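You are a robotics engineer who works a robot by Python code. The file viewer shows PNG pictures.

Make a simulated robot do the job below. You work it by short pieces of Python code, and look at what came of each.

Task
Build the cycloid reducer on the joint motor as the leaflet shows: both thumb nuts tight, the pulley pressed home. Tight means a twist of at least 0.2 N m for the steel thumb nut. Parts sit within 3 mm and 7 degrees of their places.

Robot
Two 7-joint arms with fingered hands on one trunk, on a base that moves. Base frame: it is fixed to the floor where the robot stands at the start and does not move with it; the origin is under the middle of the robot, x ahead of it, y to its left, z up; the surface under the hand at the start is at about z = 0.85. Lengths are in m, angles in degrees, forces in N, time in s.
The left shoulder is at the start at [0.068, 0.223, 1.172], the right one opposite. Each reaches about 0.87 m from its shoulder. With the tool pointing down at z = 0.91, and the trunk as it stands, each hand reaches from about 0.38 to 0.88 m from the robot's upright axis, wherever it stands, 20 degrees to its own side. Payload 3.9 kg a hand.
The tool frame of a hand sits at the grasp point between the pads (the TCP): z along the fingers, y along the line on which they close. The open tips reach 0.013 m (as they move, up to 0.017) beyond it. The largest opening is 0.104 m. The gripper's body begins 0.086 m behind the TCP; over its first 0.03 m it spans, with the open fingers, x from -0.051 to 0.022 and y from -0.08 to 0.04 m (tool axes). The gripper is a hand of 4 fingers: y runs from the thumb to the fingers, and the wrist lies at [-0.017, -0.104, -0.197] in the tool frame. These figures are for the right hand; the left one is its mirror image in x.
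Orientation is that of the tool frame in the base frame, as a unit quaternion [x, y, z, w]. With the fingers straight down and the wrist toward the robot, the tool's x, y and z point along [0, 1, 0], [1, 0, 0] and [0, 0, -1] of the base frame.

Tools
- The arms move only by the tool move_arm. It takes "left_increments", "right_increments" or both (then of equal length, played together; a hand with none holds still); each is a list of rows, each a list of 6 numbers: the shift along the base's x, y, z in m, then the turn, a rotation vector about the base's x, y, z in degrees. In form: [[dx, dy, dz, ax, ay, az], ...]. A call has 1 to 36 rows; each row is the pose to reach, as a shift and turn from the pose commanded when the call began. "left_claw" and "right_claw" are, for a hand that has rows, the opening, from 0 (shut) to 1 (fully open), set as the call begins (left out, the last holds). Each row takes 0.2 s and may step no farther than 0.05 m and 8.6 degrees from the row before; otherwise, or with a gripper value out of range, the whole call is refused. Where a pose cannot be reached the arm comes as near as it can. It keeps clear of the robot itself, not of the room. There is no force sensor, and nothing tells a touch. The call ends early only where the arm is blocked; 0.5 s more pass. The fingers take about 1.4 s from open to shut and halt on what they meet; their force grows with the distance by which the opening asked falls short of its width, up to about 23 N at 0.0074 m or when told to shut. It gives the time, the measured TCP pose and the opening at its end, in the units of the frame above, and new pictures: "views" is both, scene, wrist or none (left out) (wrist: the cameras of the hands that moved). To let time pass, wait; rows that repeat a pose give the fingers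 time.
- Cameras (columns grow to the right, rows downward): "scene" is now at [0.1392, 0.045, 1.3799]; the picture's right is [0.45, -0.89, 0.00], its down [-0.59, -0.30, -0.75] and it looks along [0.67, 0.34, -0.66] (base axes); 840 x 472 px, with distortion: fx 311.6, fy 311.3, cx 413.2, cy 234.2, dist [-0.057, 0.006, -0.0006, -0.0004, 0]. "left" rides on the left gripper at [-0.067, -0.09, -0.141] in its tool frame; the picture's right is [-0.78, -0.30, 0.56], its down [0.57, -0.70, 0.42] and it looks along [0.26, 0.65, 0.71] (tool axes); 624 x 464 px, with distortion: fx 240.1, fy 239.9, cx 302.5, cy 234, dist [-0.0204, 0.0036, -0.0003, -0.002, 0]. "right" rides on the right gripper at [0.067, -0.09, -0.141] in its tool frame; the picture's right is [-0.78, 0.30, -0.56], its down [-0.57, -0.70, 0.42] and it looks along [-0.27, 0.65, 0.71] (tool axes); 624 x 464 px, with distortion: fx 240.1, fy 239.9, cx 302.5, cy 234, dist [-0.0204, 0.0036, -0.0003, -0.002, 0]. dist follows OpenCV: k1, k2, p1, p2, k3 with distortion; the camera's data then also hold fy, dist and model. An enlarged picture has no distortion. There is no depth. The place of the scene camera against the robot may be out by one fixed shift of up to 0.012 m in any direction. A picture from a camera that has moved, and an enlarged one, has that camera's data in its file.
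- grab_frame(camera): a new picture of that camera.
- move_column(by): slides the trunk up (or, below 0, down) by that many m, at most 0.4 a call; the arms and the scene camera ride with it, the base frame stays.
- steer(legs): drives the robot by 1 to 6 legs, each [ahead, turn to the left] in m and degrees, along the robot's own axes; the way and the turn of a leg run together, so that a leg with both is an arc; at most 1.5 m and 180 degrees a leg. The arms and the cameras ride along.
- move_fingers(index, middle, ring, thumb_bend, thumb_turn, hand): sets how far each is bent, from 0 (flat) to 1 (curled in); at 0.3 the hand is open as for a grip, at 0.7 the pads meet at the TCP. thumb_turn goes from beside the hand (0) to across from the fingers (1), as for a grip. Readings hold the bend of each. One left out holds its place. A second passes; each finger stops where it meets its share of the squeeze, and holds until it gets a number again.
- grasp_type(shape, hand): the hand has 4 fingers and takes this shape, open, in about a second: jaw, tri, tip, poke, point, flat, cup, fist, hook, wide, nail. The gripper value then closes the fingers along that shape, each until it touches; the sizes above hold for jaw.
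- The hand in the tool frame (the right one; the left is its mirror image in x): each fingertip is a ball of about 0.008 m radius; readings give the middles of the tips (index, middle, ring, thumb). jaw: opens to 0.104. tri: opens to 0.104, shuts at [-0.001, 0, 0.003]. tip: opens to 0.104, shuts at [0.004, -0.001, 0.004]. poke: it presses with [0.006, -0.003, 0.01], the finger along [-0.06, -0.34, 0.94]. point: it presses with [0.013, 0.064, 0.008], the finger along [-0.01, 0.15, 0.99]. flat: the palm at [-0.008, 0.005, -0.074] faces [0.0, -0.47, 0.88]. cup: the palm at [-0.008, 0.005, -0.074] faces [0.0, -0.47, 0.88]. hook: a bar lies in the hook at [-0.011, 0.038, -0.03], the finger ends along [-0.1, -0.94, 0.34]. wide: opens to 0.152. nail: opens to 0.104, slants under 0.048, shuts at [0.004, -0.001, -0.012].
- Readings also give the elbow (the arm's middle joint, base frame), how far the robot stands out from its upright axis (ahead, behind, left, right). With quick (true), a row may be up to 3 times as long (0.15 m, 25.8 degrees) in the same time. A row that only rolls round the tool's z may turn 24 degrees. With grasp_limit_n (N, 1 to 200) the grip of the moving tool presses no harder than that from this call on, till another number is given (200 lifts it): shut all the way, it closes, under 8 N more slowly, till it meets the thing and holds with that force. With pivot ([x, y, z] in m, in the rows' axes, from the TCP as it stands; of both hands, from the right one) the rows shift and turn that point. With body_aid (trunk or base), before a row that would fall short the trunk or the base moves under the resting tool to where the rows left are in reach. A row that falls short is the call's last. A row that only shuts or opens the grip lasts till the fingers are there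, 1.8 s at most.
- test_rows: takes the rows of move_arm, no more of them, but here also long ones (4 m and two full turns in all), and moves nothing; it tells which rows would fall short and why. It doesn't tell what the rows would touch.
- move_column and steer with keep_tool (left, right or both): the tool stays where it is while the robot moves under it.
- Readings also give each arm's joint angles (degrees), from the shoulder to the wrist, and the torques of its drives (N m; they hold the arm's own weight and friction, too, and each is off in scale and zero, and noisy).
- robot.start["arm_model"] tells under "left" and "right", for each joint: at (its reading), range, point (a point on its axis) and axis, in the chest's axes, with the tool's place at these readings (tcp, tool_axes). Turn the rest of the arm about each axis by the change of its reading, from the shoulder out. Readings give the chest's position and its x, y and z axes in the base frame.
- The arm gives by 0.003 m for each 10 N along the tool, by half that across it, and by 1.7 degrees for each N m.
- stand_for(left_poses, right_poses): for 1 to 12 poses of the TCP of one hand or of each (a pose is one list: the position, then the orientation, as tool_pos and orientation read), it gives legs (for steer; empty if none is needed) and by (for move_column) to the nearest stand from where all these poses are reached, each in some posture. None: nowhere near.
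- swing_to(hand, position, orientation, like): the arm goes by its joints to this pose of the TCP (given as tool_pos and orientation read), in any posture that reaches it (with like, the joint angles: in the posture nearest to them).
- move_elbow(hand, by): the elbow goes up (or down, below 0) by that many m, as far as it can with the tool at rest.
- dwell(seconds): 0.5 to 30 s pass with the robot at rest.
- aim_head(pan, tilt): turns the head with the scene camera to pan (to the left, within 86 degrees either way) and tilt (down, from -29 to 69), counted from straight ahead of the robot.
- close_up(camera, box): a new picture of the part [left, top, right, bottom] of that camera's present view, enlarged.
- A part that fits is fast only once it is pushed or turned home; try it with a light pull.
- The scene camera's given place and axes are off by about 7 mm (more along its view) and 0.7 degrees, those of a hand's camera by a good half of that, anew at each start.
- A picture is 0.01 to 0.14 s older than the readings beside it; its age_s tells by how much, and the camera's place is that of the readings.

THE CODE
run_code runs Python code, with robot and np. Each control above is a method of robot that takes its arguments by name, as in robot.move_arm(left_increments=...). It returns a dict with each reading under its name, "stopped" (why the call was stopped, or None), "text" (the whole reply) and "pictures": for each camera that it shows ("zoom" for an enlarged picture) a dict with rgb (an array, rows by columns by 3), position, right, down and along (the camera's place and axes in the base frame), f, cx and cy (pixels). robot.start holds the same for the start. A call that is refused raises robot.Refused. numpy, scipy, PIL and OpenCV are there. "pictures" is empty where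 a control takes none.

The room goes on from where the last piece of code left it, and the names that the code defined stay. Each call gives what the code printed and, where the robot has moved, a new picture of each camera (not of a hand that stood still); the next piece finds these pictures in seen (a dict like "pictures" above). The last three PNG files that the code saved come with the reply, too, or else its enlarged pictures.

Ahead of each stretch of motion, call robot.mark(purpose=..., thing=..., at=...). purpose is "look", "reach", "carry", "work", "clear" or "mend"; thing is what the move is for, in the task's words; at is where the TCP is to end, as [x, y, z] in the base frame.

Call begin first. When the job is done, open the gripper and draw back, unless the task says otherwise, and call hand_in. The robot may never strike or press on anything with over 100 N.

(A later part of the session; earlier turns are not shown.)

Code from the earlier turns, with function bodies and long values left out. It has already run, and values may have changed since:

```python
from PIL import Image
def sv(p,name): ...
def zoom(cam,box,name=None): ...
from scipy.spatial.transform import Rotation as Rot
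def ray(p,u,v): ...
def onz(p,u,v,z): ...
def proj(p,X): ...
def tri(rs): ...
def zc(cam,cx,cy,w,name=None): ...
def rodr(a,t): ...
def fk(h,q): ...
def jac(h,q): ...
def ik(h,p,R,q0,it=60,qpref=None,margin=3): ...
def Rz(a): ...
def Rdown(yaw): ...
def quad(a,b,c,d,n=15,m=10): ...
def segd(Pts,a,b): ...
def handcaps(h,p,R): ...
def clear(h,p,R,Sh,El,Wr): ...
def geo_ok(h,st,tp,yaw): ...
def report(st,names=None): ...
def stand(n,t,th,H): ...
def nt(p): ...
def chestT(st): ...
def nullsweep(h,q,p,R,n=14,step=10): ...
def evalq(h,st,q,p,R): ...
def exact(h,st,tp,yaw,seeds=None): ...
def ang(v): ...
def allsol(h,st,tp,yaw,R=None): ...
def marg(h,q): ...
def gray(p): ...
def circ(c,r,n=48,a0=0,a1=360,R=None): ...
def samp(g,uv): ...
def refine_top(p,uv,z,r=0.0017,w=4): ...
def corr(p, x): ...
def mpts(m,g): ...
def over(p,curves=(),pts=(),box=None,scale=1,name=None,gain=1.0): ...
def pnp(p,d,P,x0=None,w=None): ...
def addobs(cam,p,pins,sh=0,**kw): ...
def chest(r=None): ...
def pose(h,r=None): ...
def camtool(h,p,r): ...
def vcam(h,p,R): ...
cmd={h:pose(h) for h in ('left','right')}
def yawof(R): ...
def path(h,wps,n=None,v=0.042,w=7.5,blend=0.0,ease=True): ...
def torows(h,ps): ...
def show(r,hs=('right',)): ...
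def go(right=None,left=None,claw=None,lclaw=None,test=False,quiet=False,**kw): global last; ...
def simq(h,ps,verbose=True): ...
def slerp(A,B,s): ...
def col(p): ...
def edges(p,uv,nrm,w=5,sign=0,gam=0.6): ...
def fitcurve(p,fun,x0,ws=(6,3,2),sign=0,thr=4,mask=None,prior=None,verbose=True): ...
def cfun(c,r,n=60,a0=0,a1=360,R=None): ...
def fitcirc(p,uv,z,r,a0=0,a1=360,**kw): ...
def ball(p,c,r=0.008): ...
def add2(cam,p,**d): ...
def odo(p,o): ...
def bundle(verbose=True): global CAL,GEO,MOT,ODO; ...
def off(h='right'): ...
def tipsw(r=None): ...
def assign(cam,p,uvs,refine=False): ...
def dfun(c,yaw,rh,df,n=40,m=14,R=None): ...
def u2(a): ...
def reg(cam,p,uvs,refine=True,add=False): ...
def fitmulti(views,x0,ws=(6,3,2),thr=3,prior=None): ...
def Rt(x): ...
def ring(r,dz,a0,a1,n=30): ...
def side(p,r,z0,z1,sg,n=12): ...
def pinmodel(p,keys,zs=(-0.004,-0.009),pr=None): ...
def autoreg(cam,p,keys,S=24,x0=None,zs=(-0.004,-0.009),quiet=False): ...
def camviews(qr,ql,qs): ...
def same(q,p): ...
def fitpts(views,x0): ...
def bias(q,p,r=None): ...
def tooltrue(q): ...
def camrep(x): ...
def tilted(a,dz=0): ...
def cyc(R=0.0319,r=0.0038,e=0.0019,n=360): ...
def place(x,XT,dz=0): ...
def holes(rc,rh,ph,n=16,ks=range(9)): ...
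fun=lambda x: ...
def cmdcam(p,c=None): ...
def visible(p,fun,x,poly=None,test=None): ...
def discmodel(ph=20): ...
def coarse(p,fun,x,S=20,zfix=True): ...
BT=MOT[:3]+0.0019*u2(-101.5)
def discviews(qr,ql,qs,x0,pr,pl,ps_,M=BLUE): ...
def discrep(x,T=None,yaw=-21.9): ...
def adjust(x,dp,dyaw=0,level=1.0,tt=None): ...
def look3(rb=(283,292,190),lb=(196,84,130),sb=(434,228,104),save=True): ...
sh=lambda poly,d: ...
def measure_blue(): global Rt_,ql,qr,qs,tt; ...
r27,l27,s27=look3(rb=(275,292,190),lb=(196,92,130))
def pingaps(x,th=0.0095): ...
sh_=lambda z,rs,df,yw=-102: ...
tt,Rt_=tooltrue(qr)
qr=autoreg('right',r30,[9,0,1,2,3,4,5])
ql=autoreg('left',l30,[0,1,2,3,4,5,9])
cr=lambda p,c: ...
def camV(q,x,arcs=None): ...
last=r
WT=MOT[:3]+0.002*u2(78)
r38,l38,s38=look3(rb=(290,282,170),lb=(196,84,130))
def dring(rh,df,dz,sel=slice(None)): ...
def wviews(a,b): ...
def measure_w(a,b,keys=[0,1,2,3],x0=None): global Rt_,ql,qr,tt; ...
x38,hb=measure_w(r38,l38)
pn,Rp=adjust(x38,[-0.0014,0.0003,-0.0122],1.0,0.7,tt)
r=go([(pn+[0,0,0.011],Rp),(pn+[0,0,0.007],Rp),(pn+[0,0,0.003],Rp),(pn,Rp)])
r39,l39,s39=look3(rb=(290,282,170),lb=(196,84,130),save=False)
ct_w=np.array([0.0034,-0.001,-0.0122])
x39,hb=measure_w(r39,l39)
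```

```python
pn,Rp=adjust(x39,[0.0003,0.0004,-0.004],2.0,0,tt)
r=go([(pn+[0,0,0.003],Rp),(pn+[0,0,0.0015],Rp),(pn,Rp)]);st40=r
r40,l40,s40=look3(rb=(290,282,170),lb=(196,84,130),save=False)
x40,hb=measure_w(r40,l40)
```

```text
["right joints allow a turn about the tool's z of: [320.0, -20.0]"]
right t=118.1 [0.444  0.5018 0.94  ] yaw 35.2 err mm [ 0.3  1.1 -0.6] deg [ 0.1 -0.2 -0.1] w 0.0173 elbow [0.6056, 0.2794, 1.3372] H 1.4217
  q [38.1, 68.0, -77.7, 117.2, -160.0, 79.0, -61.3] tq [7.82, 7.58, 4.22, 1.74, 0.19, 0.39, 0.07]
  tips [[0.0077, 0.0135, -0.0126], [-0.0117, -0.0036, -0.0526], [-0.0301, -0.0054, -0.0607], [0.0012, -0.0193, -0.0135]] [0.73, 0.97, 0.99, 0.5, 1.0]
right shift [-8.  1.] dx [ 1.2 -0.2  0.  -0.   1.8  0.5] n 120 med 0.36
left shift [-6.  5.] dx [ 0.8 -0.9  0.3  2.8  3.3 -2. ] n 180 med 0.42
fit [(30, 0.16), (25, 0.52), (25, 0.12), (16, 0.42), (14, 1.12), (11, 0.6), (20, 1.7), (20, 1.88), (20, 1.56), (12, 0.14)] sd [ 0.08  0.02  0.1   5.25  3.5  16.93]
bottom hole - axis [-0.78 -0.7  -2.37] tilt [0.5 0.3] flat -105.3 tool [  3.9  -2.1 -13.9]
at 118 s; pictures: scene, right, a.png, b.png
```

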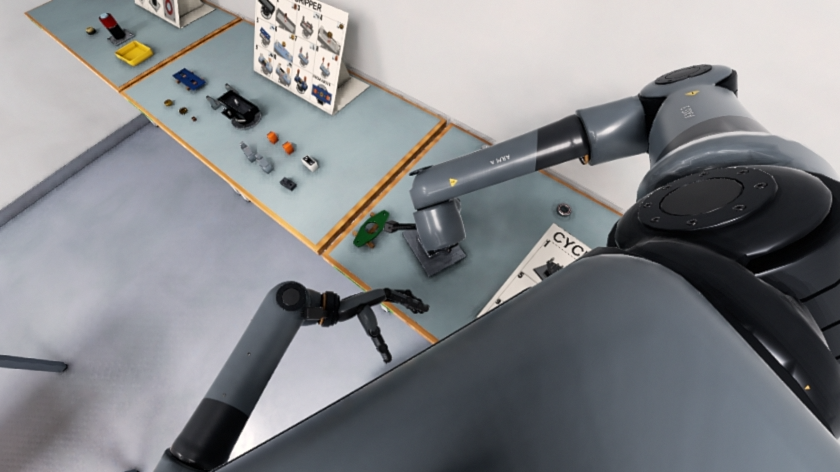

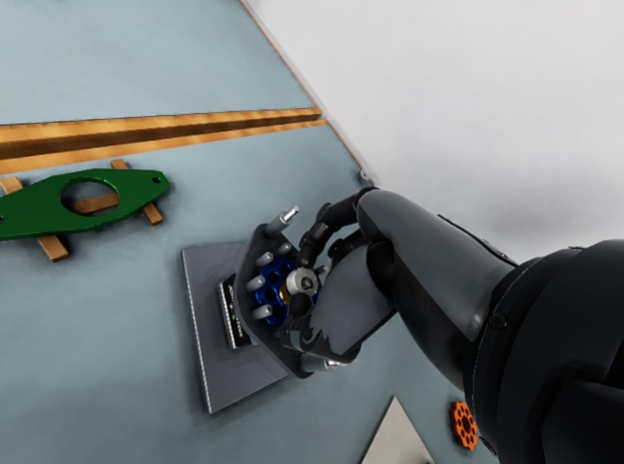

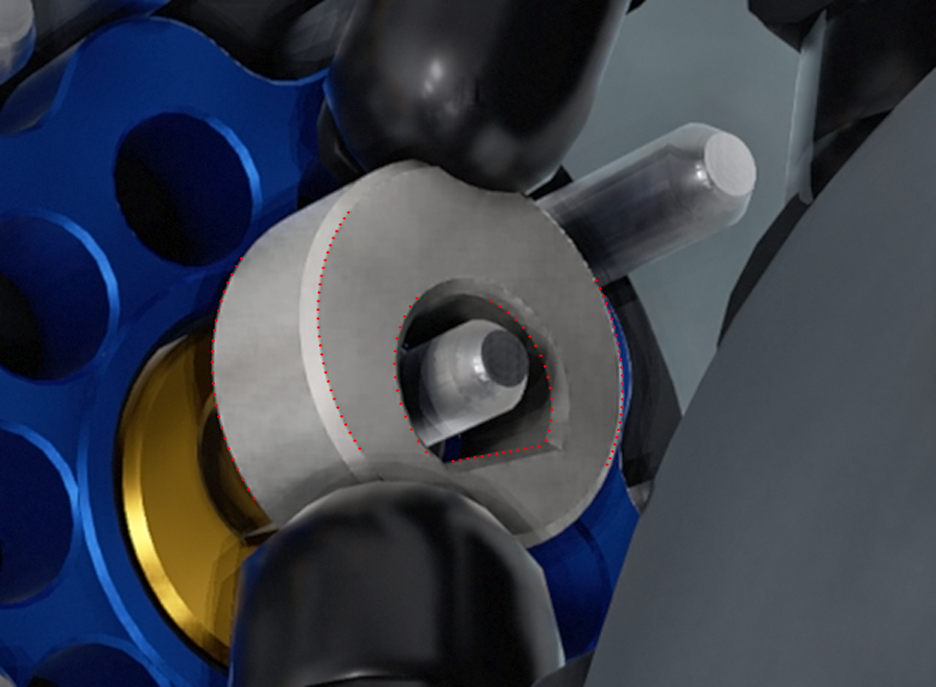

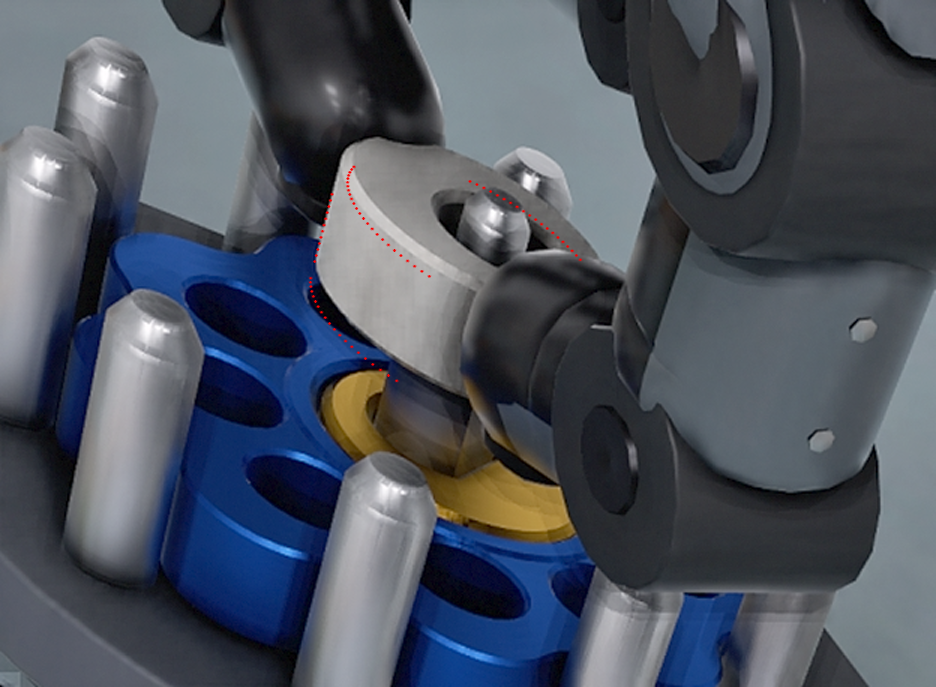

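```python
GOOD={'left':autoreg('left',l38,[0,1,2,3,4,5,9]),'scene':autoreg('scene',s27,[3,4,5,6])}
def relx(p,q):
    A=Rot.from_matrix(np.array([p['right'],p['down'],p['along']],float).T).as_matrix();B=np.array([q['right'],q['down'],q['along']]).T
    return np.r_[A.T@(q['position']-p['position']),Rot.from_matrix(A.T@B).as_rotvec()]
_ar=autoreg
def autoreg(cam,p,keys,S=24,x0=None,**kw):
    if cam in GOOD and x0 is None: return _ar(cam,p,keys,S=5,x0=relx(p,GOOD[cam]),**kw)
    return _ar(cam,p,keys,S=S,x0=x0,**kw)
def measure_w(a,b,keys=[0,1,2,3],x0=None,lk=[0,1,2,3]):
    global qr,ql,tt,Rt_
    qr=autoreg('right',a,keys);ql=autoreg('left',b,lk)
    tt,Rt_=tooltrue(qr)
    if x0 is None:x0=np.r_[tt+Rt_@ct_w,0,0,np.radians(-102)]
    u=proj(dict(qr,f=240.1,cx=302.5,cy=234),x0[:3]);A=same(qr,zc('right',u[0],u[1],70))
    u=proj(dict(ql,f=240.1,cx=302.5,cy=234),x0[:3]);B=same(ql,zc('left',u[0],u[1]+8,70))
    V=wviews(A,B);x=fitmulti(V,x0,ws=(9,6,4,2.5),thr=2,prior=np.array([1,1,1,0.02,0.02,0.05]))
    hb=x[:3]+Rt(x)@(0.002*u2(np.degrees(x[5]))+[0,0,-0.01])
    print('bottom hole - axis',((hb-MOT[:3])*1000).round(2),'tilt',np.degrees(x[3:5]).round(1),'flat %.1f'%np.degrees(x[5]),'tool',(Rt_.T@(x[:3]-tt)*1000).round(1))
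    over(A,[v[1](x)[0] for v in V if v[0] is A],scale=1.5,name='a.png',gain=1.3)
    over(B,[v[1](x)[0] for v in V if v[0] is B],scale=1.5,name='b.png',gain=1.5)
    return x,hb
x40,hb=measure_w(r40,l40)
```

```text
left shift [-1. -4.] dx [-0.   0.6  0.1 -1.5 -0.8  1.9] n 209 med 0.19
scene shift [ 0. -2.] dx [ 0.2  0.2  2.8 -0.4  0.1 -0.2] n 119 med 0.37
right shift [-8.  1.] dx [ 1.2 -0.2  0.  -0.   1.8  0.5] n 120 med 0.36
left shift [-1. -1.] dx [-0.7  0.8  1.4 -0.1  0.8  4.5] n 120 med 0.19
fit [(30, 0.07), (25, 1.38), (25, 0.37), (16, 0.2), (14, 0.96), (13, 0.63), (20, 0.11), (25, 0.3), (20, 0.57), (12, 0.27)] sd [ 0.05  0.02  0.05  3.98  2.74 16.82]
bottom hole - axis [ 0.13 -0.73 -3.42] tilt [0.6 0.1] flat -102.3 tool [  3.5  -1.5 -12.8]
at 118 s; pictures: a.png, b.png
```

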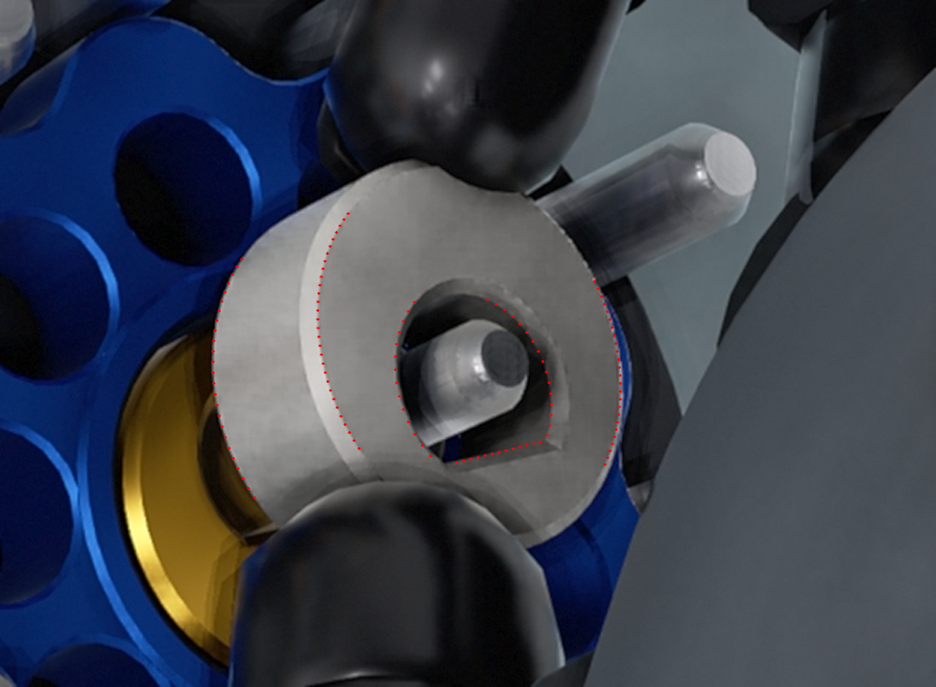

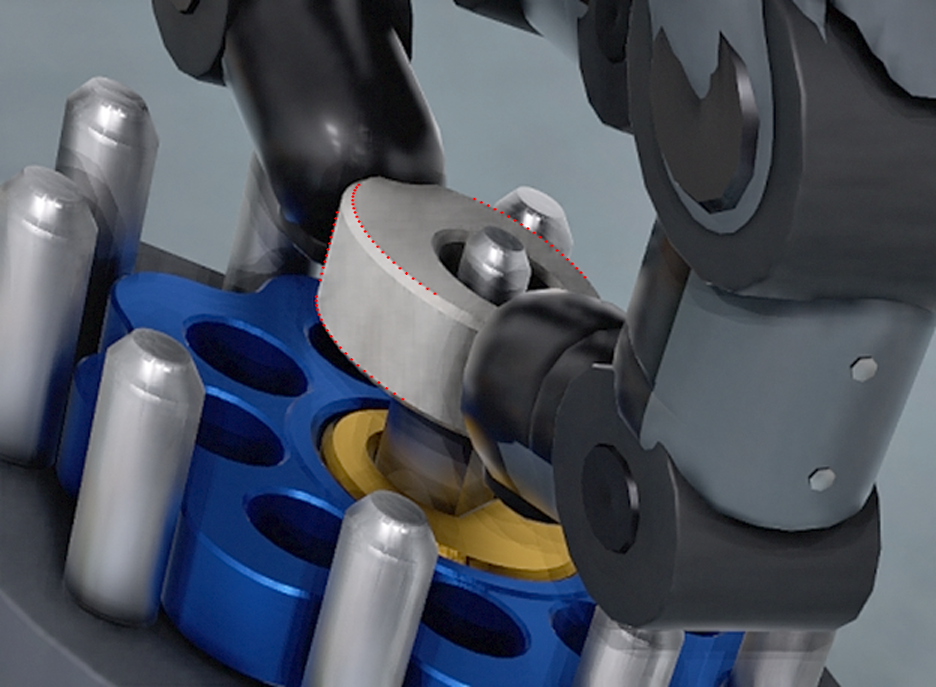

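```python
pn=cmd['right'][0]+[-0.0001,0.0009,-0.0004]
r=go([(pn,Rp),(pn,Rp)])
robot.mark(purpose='clear',thing='white cam',at=(pn+[0,0,0.012]).tolist())
r=go([(pn,Rp),(pn,Rp),(pn+[0,0,0.001],Rp),(pn+[0,0,0.006],Rp),(pn+[0,0,0.016],Rp)],claw=0.03/0.104);st41=r
r41,l41,s41=look3(rb=(290,282,170),lb=(196,84,130))
```

```text
["right joints allow a turn about the tool's z of: [320.0, -20.0]"]
right t=118.8 [0.4424 0.5026 0.9407] yaw 35.2 err mm [-1.2  1.   0.5] deg [ 0.1 -0.2 -0.1] w 0.0173 elbow [0.6056, 0.2794, 1.3372] H 1.4216
  q [38.1, 67.8, -77.6, 117.0, -159.9, 79.0, -61.4] tq [7.73, 6.83, 4.77, 1.39, 0.21, 0.35, -0.01]
  tips [[0.0077, 0.0135, -0.0126], [-0.0106, -0.0021, -0.0549], [-0.0297, -0.0054, -0.0615], [0.001, -0.0182, -0.0137]] [0.73, 0.99, 1.0, 0.5, 1.0]
["right joints allow a turn about the tool's z of: [320.0, -70.0]"]
right t=121.1 [0.4429 0.5003 0.9562] yaw 35.2 err mm [-0.7 -1.3 -0. ] deg [-0.2 -0.2 -0.1] w 0.0298 elbow [0.6103, 0.2769, 1.3441] H 1.4218
  q [39.0, 70.0, -76.9, 119.6, -157.9, 79.8, -62.1] tq [9.05, 6.33, 6.06, 2.0, 0.11, 0.48, 0.09]
  tips [[0.0091, 0.0218, -0.0119], [-0.0112, -0.0042, -0.0454], [-0.0301, -0.0071, -0.0541], [0.0003, -0.0236, -0.0127]] [0.7, 0.93, 0.95, 0.5, 1.0]
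at 121 s; pictures: scene, right, a.png, b.png, c.png
```

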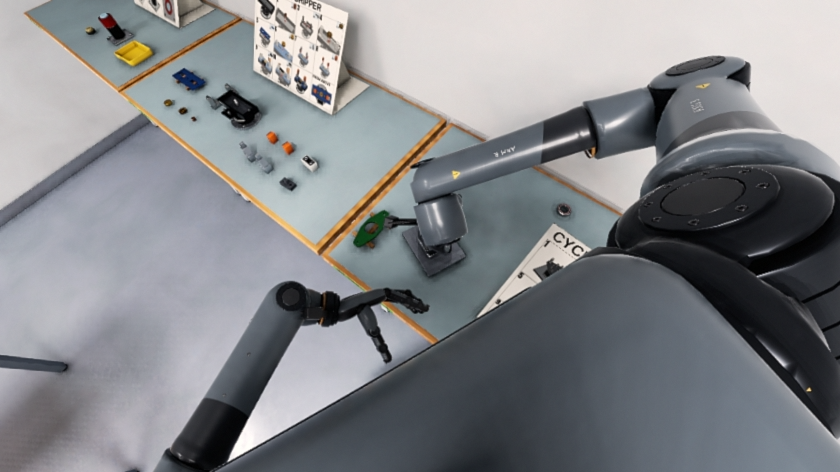

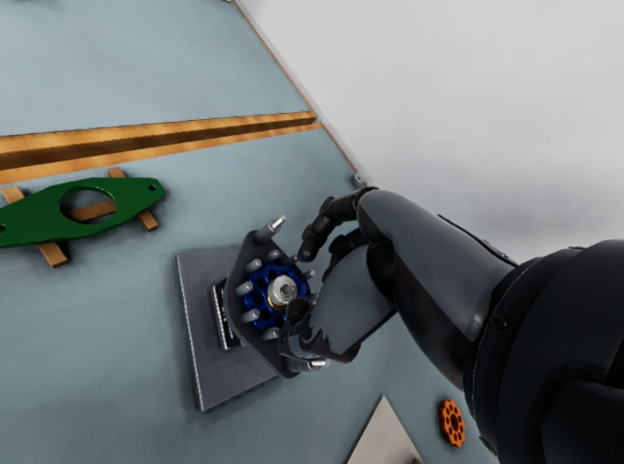

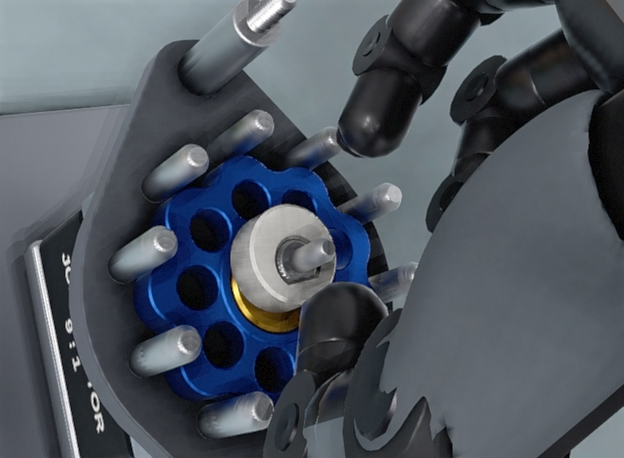

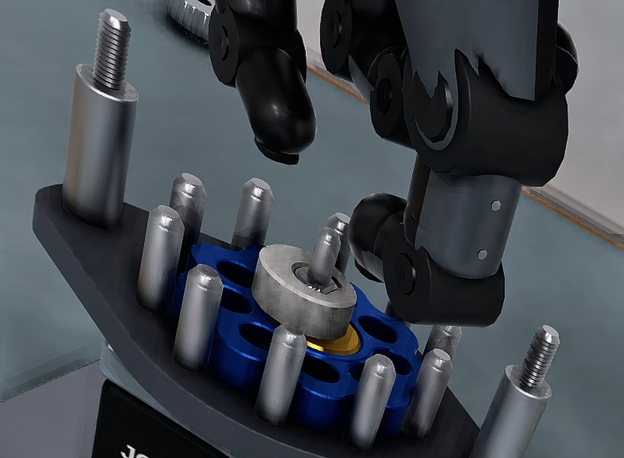

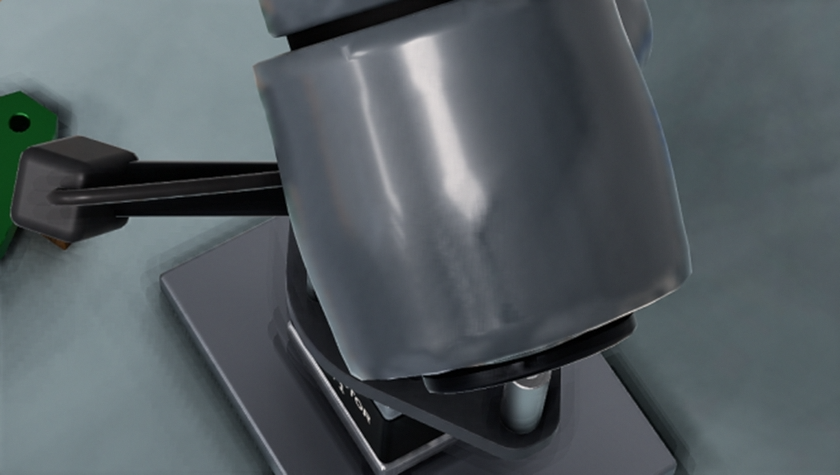

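```python
a,b,c=look3()
show(last,('right','left'))
print(MOT,GEO,BT,WT)
```

```text
right t=121.1 [0.4429 0.5003 0.9562] yaw 35.2 err mm [-0.7 -1.3 -0. ] deg [-0.2 -0.2 -0.1] w 0.0298 elbow [0.6103, 0.2769, 1.3441] H 1.4218
  q [39.0, 70.0, -76.9, 119.6, -157.9, 79.8, -62.1] tq [9.05, 6.33, 6.06, 2.0, 0.11, 0.48, 0.09]
  tips [[0.0091, 0.0218, -0.0119], [-0.0112, -0.0042, -0.0454], [-0.0301, -0.0071, -0.0541], [0.0003, -0.0236, -0.0127]] [0.7, 0.93, 0.95, 0.5, 1.0]
left t=121.1 [0.2325 0.3682 0.964 ] yaw 14.4 err mm [-2.   1.4 -0.9] deg [-0.1 -0.1 -0. ] w 0.1038 elbow [-0.182, 0.3404, 1.1506] H 1.4218
  q [3.5, 23.8, -48.3, 101.9, 83.6, -67.8, 0.3] tq [7.57, -2.17, 2.82, 6.85, 0.5, 0.13, 0.0]
  tips [[-0.0118, 0.0584, 0.0029], [0.0109, 0.0603, 0.0039], [0.0348, 0.0604, 0.0004], [0.0011, -0.0602, 0.0013]] [0.3, 0.3, 0.3, 0.3, 0.98]
[ 0.439   0.5019  0.9466 78.1414] [0.0319 0.0095 0.0528 0.0215 0.0076] [0.4386 0.5001 0.9466] [0.4394 0.5039 0.9466]
at 121 s; pictures: a.png, b.png, c.png
```

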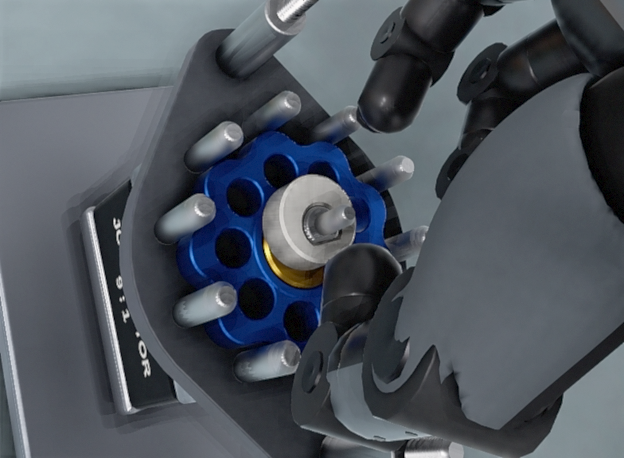

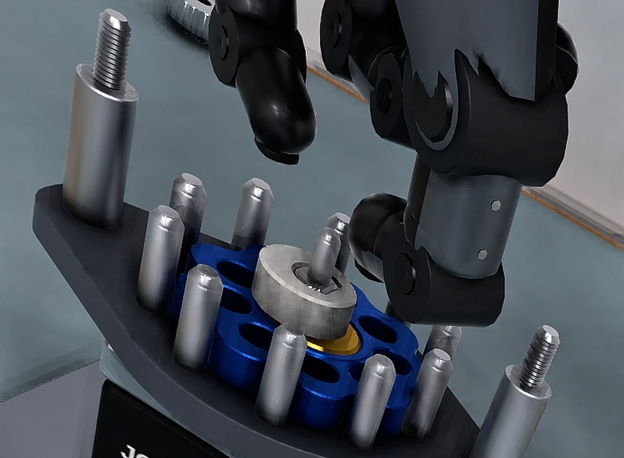

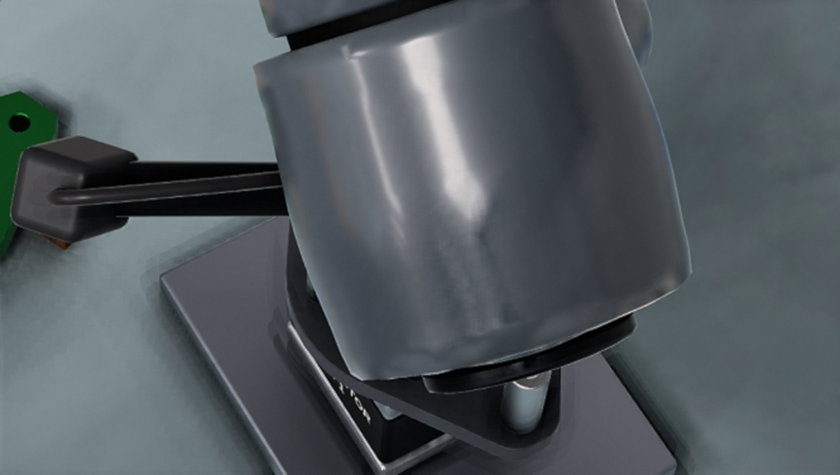

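```python
x,hb=measure_w(a,b,x0=np.r_[WT+[0,0,-0.0025],0,0,np.radians(-102)])
print((x[:3]-WT)*1000)
S=robot.grab_frame(camera='scene')['pictures']['scene'];sv(S,'c.png')
print(proj(corr(S,CAL['scene']),np.array([[0.678,0.197,0.8575],[0.717,-0.15,0.9],[0.35,0.645,0.87],[0.787,0.34,0.856],[0.783,0.6335,0.863]])))
```

```text
right shift [ 1. -1.] dx [-0.4  0.1  0.2 -0.6  0.8  1.7] n 119 med 0.44
left shift [-1.  1.] dx [-1.  -0.6 -0.7  0.4  0.7  2.9] n 118 med 0.18
fit [(30, 0.13), (25, 2.0), (25, 0.26), (15, 1.26), (14, 0.1), (13, 1.19), (19, 0.22), (24, 0.23), (20, 0.18), (12, 0.1)] sd [ 0.04  0.02  0.05  4.21  3.03 14.83]
bottom hole - axis [ -0.44  -0.07 -12.28] tilt [-0.1 -0.3] flat -99.1 tool [ 6.4 -2.1 11.6]
[-0.5943 -0.0342 -2.2803]
[[585.7224 269.5975]
 [736.3455 363.3242]
 [371.0052 225.8639]
 [564.7489 209.1465]
 [485.988  147.6225]]
at 121 s; pictures: a.png, b.png, c.png
```

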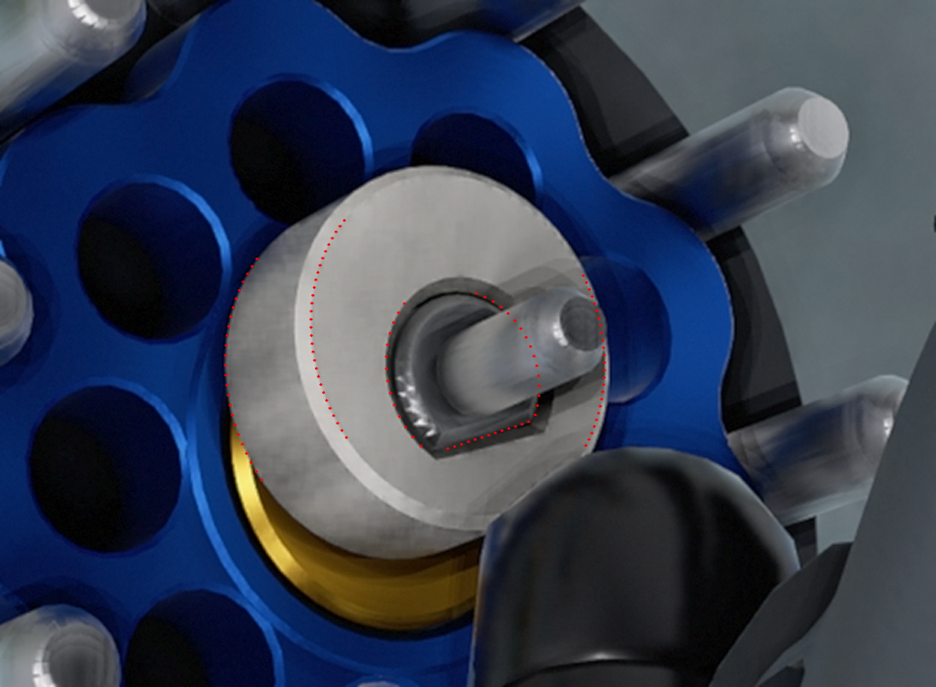

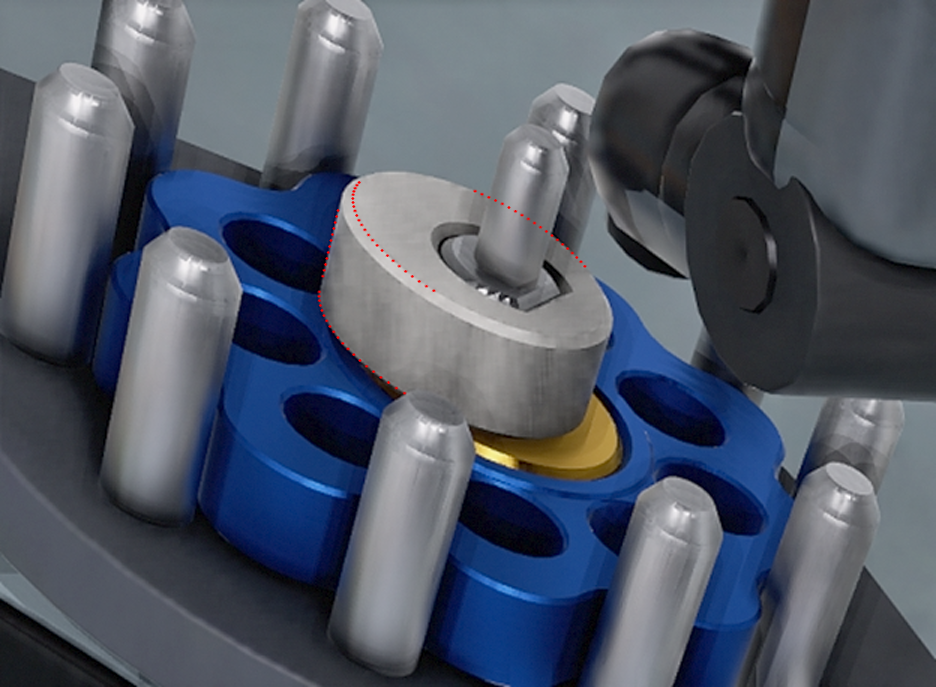

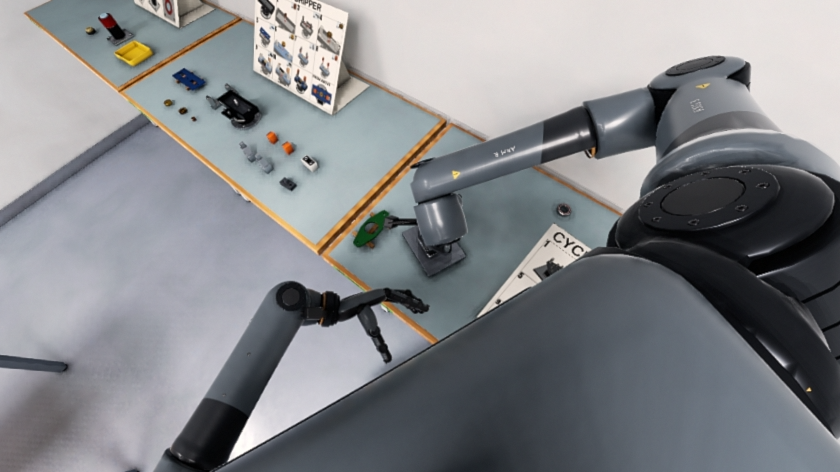

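```python
OD=np.array([0.678,0.197,0.8575]);ims=[]
for k,v in list(globals().items()):
    if isinstance(v,dict) and 'rgb' in v and 'position' in v:
        d=OD-np.array(v['position'])
        if d@np.array(v['along'])<0.05: continue
        uv=proj(v,OD);H,W_=v['rgb'].shape[:2]
        if 0<uv[0]<W_ and 0<uv[1]<H:
            s=v['f']/(d@np.array(v['along']))
            px=v['rgb'][max(0,int(uv[1]-s*0.03)):int(uv[1]+s*0.03),max(0,int(uv[0]-s*0.03)):int(uv[0]+s*0.03)].reshape(-1,3).astype(float)
            o=((px[:,0]>1.5*px[:,2])&(px[:,0]>70)).mean()
            print(k,uv.round(),'px/mm %.2f'%(s/1000),'orange %.2f'%o)
```

```text
v [442. 146.] px/mm 0.43 orange 0.00
S0 [457. 248.] px/mm 0.41 orange 0.04
L0 [442. 146.] px/mm 0.43 orange 0.00
R0 [195. 209.] px/mm 0.53 orange 0.00
S1 [449. 309.] px/mm 0.34 orange 0.00
L1 [453. 200.] px/mm 0.32 orange 0.28
R1 [173. 257.] px/mm 0.38 orange 0.64
zb [489. 399.] px/mm 1.53 orange 0.45
S2 [234. 241.] px/mm 0.38 orange 0.09
S3 [579. 269.] px/mm 0.40 orange 0.00
S4 [580. 270.] px/mm 0.40 orange 0.00
L4 [337. 166.] px/mm 0.39 orange 0.12
l8b [337. 166.] px/mm 0.39 orange 0.13
grab [337. 166.] px/mm 0.39 orange 0.13
R0c [196. 212.] px/mm 0.52 orange 0.00
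R1c [173. 258.] px/mm 0.38 orange 0.65
L1c [457. 199.] px/mm 0.33 orange 0.30
L0c [447. 143.] px/mm 0.43 orange 0.00
L4c [340. 164.] px/mm 0.40 orange 0.12
S [579. 270.] px/mm 0.39 orange 0.00
at 121 s; pictures: none, as the robot has not moved
```

```python
p0,R0_=cmd['right']
wps=[(p0+[0.0,0,0.045],R0_),([0.62,0.45,1.03],Rdown(-25)),([0.70,0.31,1.0],Rdown(-85)),([0.680,0.200,0.925],Rdown(-112))]
ps=path('right',wps,blend=0.8);print(len(ps))
q,c=simq('right',ps);print(c)
t=go(ps,test=True)
```

```text
24
[0.444 0.502 0.959] 35 True [  39   70  -77  120 -158   80  -62] c 0.095 [0.61 0.27 1.35]
[0.444 0.502 0.983] 35 True [  41   73  -75  123 -155   81  -63] c 0.110 [0.62 0.27 1.36]
[0.455 0.498 1.003] 31 True [  41   76  -73  125 -151   83  -62] c 0.123 [0.62 0.26 1.38]
[0.477 0.492 1.007] 24 True [  41   78  -72  124 -148   85  -58] c 0.121 [0.62 0.26 1.38]
[0.498 0.486 1.01 ] 17 True [  40   80  -71  123 -145   86  -54] c 0.114 [0.62 0.25 1.39]
[0.52  0.479 1.014] 9 True [  39   82  -69  121 -142   87  -51] c 0.106 [0.63 0.24 1.39]
[0.541 0.473 1.017] 2 True [  39   83  -68  119 -138   87  -48] c 0.101 [0.63 0.24 1.4 ]
[0.562 0.467 1.021] -5 True [  38   85  -67  116 -134   88  -45] c 0.097 [0.63 0.23 1.41]
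[0.584 0.461 1.024] -13 True [  37   86  -66  113 -131   88  -43] c 0.097 [0.63 0.23 1.41]
[0.605 0.454 1.028] -20 True [  37   88  -65  110 -127   88  -41] c 0.100 [0.63 0.22 1.42]
[0.623 0.445 1.029] -27 True [  36   89  -65  107 -123   88  -38] c 0.101 [0.63 0.22 1.42]
[0.633 0.428 1.025] -35 True [  34   90  -65  105 -120   88  -34] c 0.094 [0.63 0.21 1.42]
[0.642 0.411 1.022] -42 True [  33   91  -64  104 -116   88  -31] c 0.088 [0.63 0.21 1.42]
[0.652 0.394 1.018] -49 True [  31   92  -64  101 -113   87  -27] c 0.085 [0.63 0.2  1.43]
[0.662 0.377 1.014] -56 True [  29   93  -65   99 -109   86  -24] c 0.084 [0.63 0.19 1.43]
[0.672 0.36  1.011] -64 True [  28   94  -65   97 -105   85  -22] c 0.085 [0.63 0.19 1.43]
[0.681 0.343 1.007] -71 True [  26   95  -65   94 -101   84  -20] c 0.089 [0.63 0.18 1.43]
[0.691 0.326 1.003] -78 True [ 24  96 -65  91 -96  83 -18] c 0.096 [0.63 0.18 1.44]
[0.698 0.307 0.997] -86 True [ 22  96 -66  88 -92  81 -16] c 0.102 [0.63 0.17 1.44]
[0.694 0.278 0.978] -93 True [ 18  96 -67  87 -87  77 -13] c 0.091 [0.63 0.17 1.43]
[0.689 0.248 0.958] -100 True [ 14  96 -69  85 -83  73 -10] c 0.078 [0.63 0.16 1.43]
[0.683 0.219 0.938] -107 True [ 10  95 -70  83 -78  68  -9] c 0.065 [0.63 0.15 1.42]
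[0.68  0.202 0.926] -112 True [  8  94 -71  81 -75  66  -8] c 0.058 [0.63 0.15 1.42]
[0.68  0.2   0.925] -112 True [  8  94 -71  81 -74  66  -8] c 0.057 [0.63 0.15 1.42]
0.05719777995117434
every row is in reach
right fingertips at the last pose, as now bent (base frame): [[0.679, 0.177, 0.937], [0.67, 0.209, 0.971], [0.654, 0.219, 0.979], [0.689, 0.223, 0.938]]
at 121 s; pictures: scene
```

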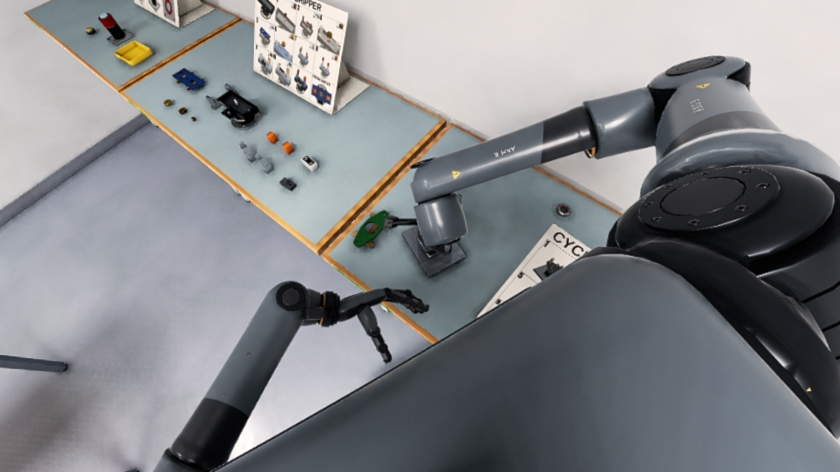

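```python
robot.mark(purpose='reach',thing='orange disc',at=[0.680,0.200,0.925])
r=go(ps)
r=robot.grasp_type(shape='tri',hand='right');last=r;show(r)
R42=robot.grab_frame(camera='right')['pictures']['right'];q=cmdcam(R42);u=proj(q,OD);print(u)
r42=zc('right',u[0],u[1],130,'a.png');c42=cmd['right']
```

```text
["right joints allow a turn about the tool's z of: [220.0, -100.0]"]
right t=126.3 [0.6781 0.2014 0.9239] yaw -112.1 err mm [-1.9  1.4 -1.1] deg [ 0.   0.  -0.1] w 0.0301 elbow [0.6278, 0.1521, 1.4183] H 1.42
  q [8.2, 94.6, -72.1, 81.6, -73.9, 65.1, -8.0] tq [2.65, 16.64, 2.75, -2.47, 0.17, 0.79, 0.12]
  tips [[0.0091, 0.0218, -0.0119], [-0.0112, -0.0042, -0.0454], [-0.0301, -0.0071, -0.0541], [0.0003, -0.0236, -0.0127]] [0.7, 0.93, 0.95, 0.5, 1.0]
right t=127.2 [0.6785 0.2014 0.9239] yaw -112.0 err mm [-1.5  1.4 -1.1] deg [ 0.  0. -0.] w 0.0924 elbow [0.6278, 0.1521, 1.4183] H 1.42
  q [8.2, 94.6, -72.1, 81.6, -74.0, 65.2, -8.1] tq [3.29, 15.83, 3.22, -2.6, 0.33, 0.94, 0.06]
  tips [[0.0117, 0.0577, 0.0029], [-0.0114, 0.0561, 0.0042], [-0.0301, -0.0071, -0.0541], [-0.0003, -0.0569, 0.0018]] [0.32, 0.33, 0.95, 0.36, 0.98]
[264.1243 302.5515]
at 127 s; pictures: scene, right, a.png
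```

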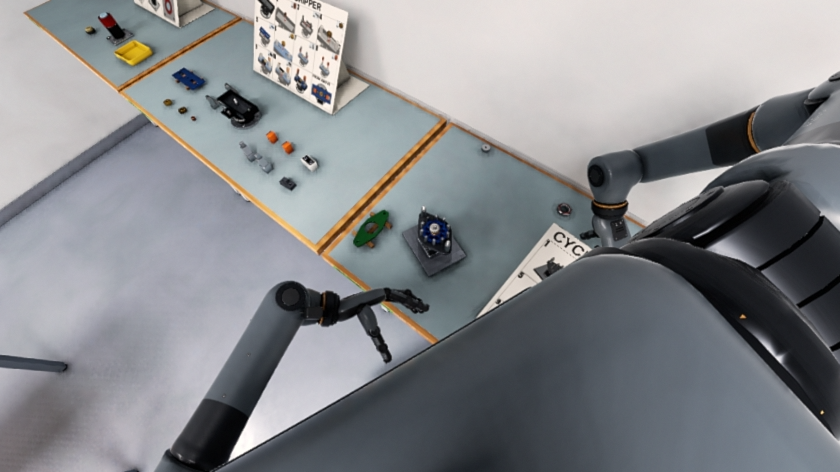

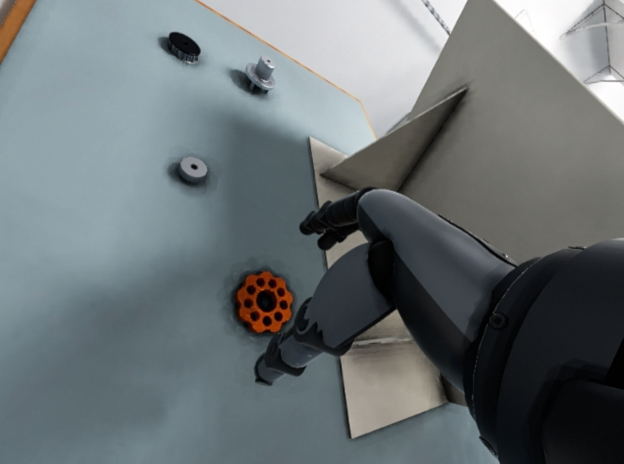

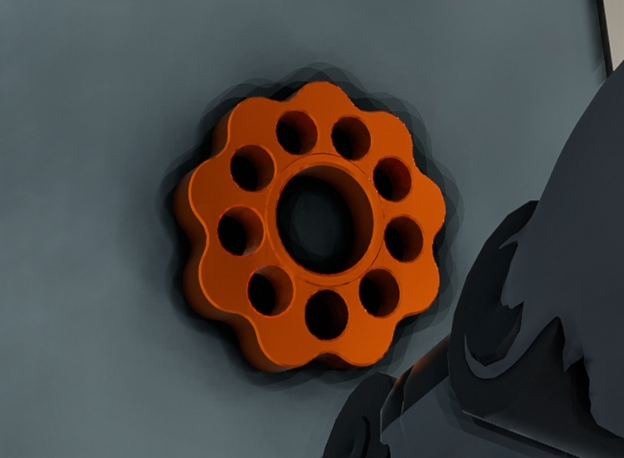

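```python
ORG=discmodel(0)
q=cmdcam(r42);c0=onz(q,325,220,0.8575)
hv=onz(q,326,314,0.8575);va=ang(hv-c0);print(c0,va)
xo=fitmulti([(q,ORG)],np.r_[c0,0,0,np.radians(va)],ws=(9,6,4,2.5),prior=np.array([1,1,1,0.003,0.003,1]))
print(xo[:3],np.degrees(xo[3:]))
over(q,[ORG(xo)[0]],scale=1.5,name='a.png',gain=1.3)
hub42=zc('right',260,78,104);nut42=zc('right',193,169,104);pu42=zc('right',183,48,104)
Image.fromarray(np.hstack([hub42['rgb'],nut42['rgb']])).save('b.png')
cov42=zc('scene',372,230,140,'c.png');mot42=zc('scene',434,232,140)
```

```text
[0.6754 0.1949 0.8575] 94.78382633161326
fit [(319, 0.35)] sd [0.12 0.08 0.26 2.89 2.87 1.64]
[0.6767 0.1954 0.8602] [ 0.0328  0.0089 94.9632]
at 127 s; pictures: a.png, b.png, c.png
```

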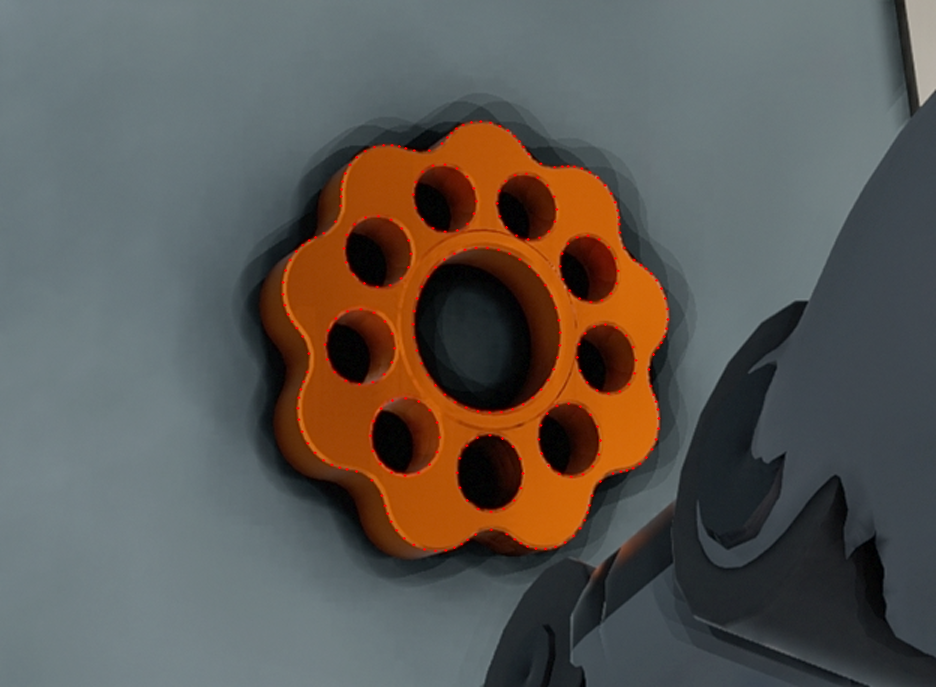

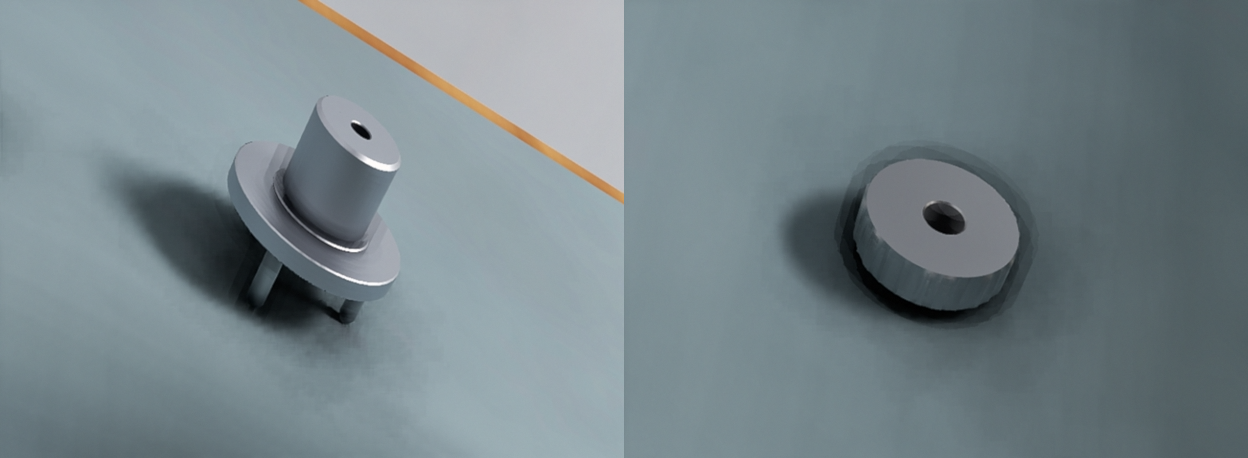

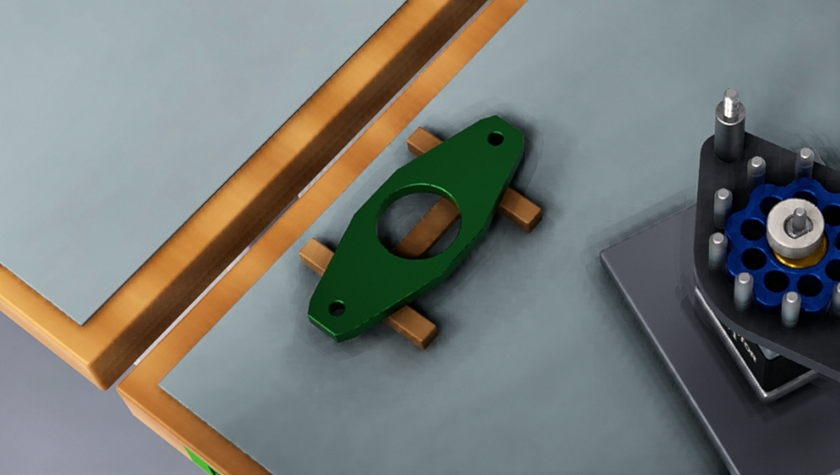

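```python
print(onz(cmdcam(R42),321,174,0.85))
yw=np.degrees(xo[5])-220;Rg=Rdown(yw);pg=np.r_[xo[:2],0.8668]-Rg@[0.0002,0.001,0];print(yw,pg)
ps=path('right',[(pg+[0,0,0.025],Rg),(pg,Rg)],v=0.02,blend=0.5);print(len(ps));simq('right',ps)
robot.mark(purpose='reach',thing='orange disc',at=pg.tolist())
r=go(ps,claw=0.063/0.104)
r43=zc('right',283,270,190);q=cmdcam(r43)
over(q,[ORG(xo)[0]]+[(ball(q,cmd['right'][0]+Rg@np.array(t)),1) for t in r['right_fingertips']],scale=1.5,name='a.png',gain=1.3)
```

```text
[ 0.5876 -0.0287  0.85  ]
-125.03680850259951 [0.6771 0.1964 0.8668]
6
[0.68  0.2   0.924] -113 True [  8  95 -72  81 -73  65  -8] c 0.057 [0.63 0.15 1.42]
[0.679 0.199 0.913] -117 True [  7  93 -72  78 -71  65  -7] c 0.052 [0.63 0.15 1.41]
[0.677 0.197 0.896] -123 True [  6  89 -72  74 -66  65  -6] c 0.048 [0.63 0.15 1.39]
[0.677 0.196 0.879] -125 True [  6  86 -73  70 -66  65  -7] c 0.043 [0.62 0.15 1.37]
[0.677 0.196 0.868] -125 True [  6  84 -73  67 -66  65  -7] c 0.043 [0.62 0.15 1.36]
[0.677 0.196 0.867] -125 True [  6  84 -73  67 -66  65  -7] c 0.043 [0.62 0.16 1.36]
["right joints allow a turn about the tool's z of: [220.0, -110.0]"]
right t=128.9 [0.6766 0.1956 0.8658] yaw -124.8 err mm [-0.5 -0.8 -1. ] deg [-0.1 -0.1  0.2] w 0.0646 elbow [0.6247, 0.1546, 1.3599] H 1.42
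  q [6.4, 83.4, -72.6, 67.0, -66.5, 64.7, -6.9] tq [3.25, 15.38, 2.78, -3.33, 0.21, 0.84, 0.1]
  tips [[0.0098, 0.0392, 0.0037], [-0.011, 0.0401, 0.0039], [-0.0301, -0.0071, -0.0541], [-0.0004, -0.0404, 0.0035]] [0.46, 0.45, 0.95, 0.45, 0.99]
at 129 s; pictures: scene, right, a.png
```

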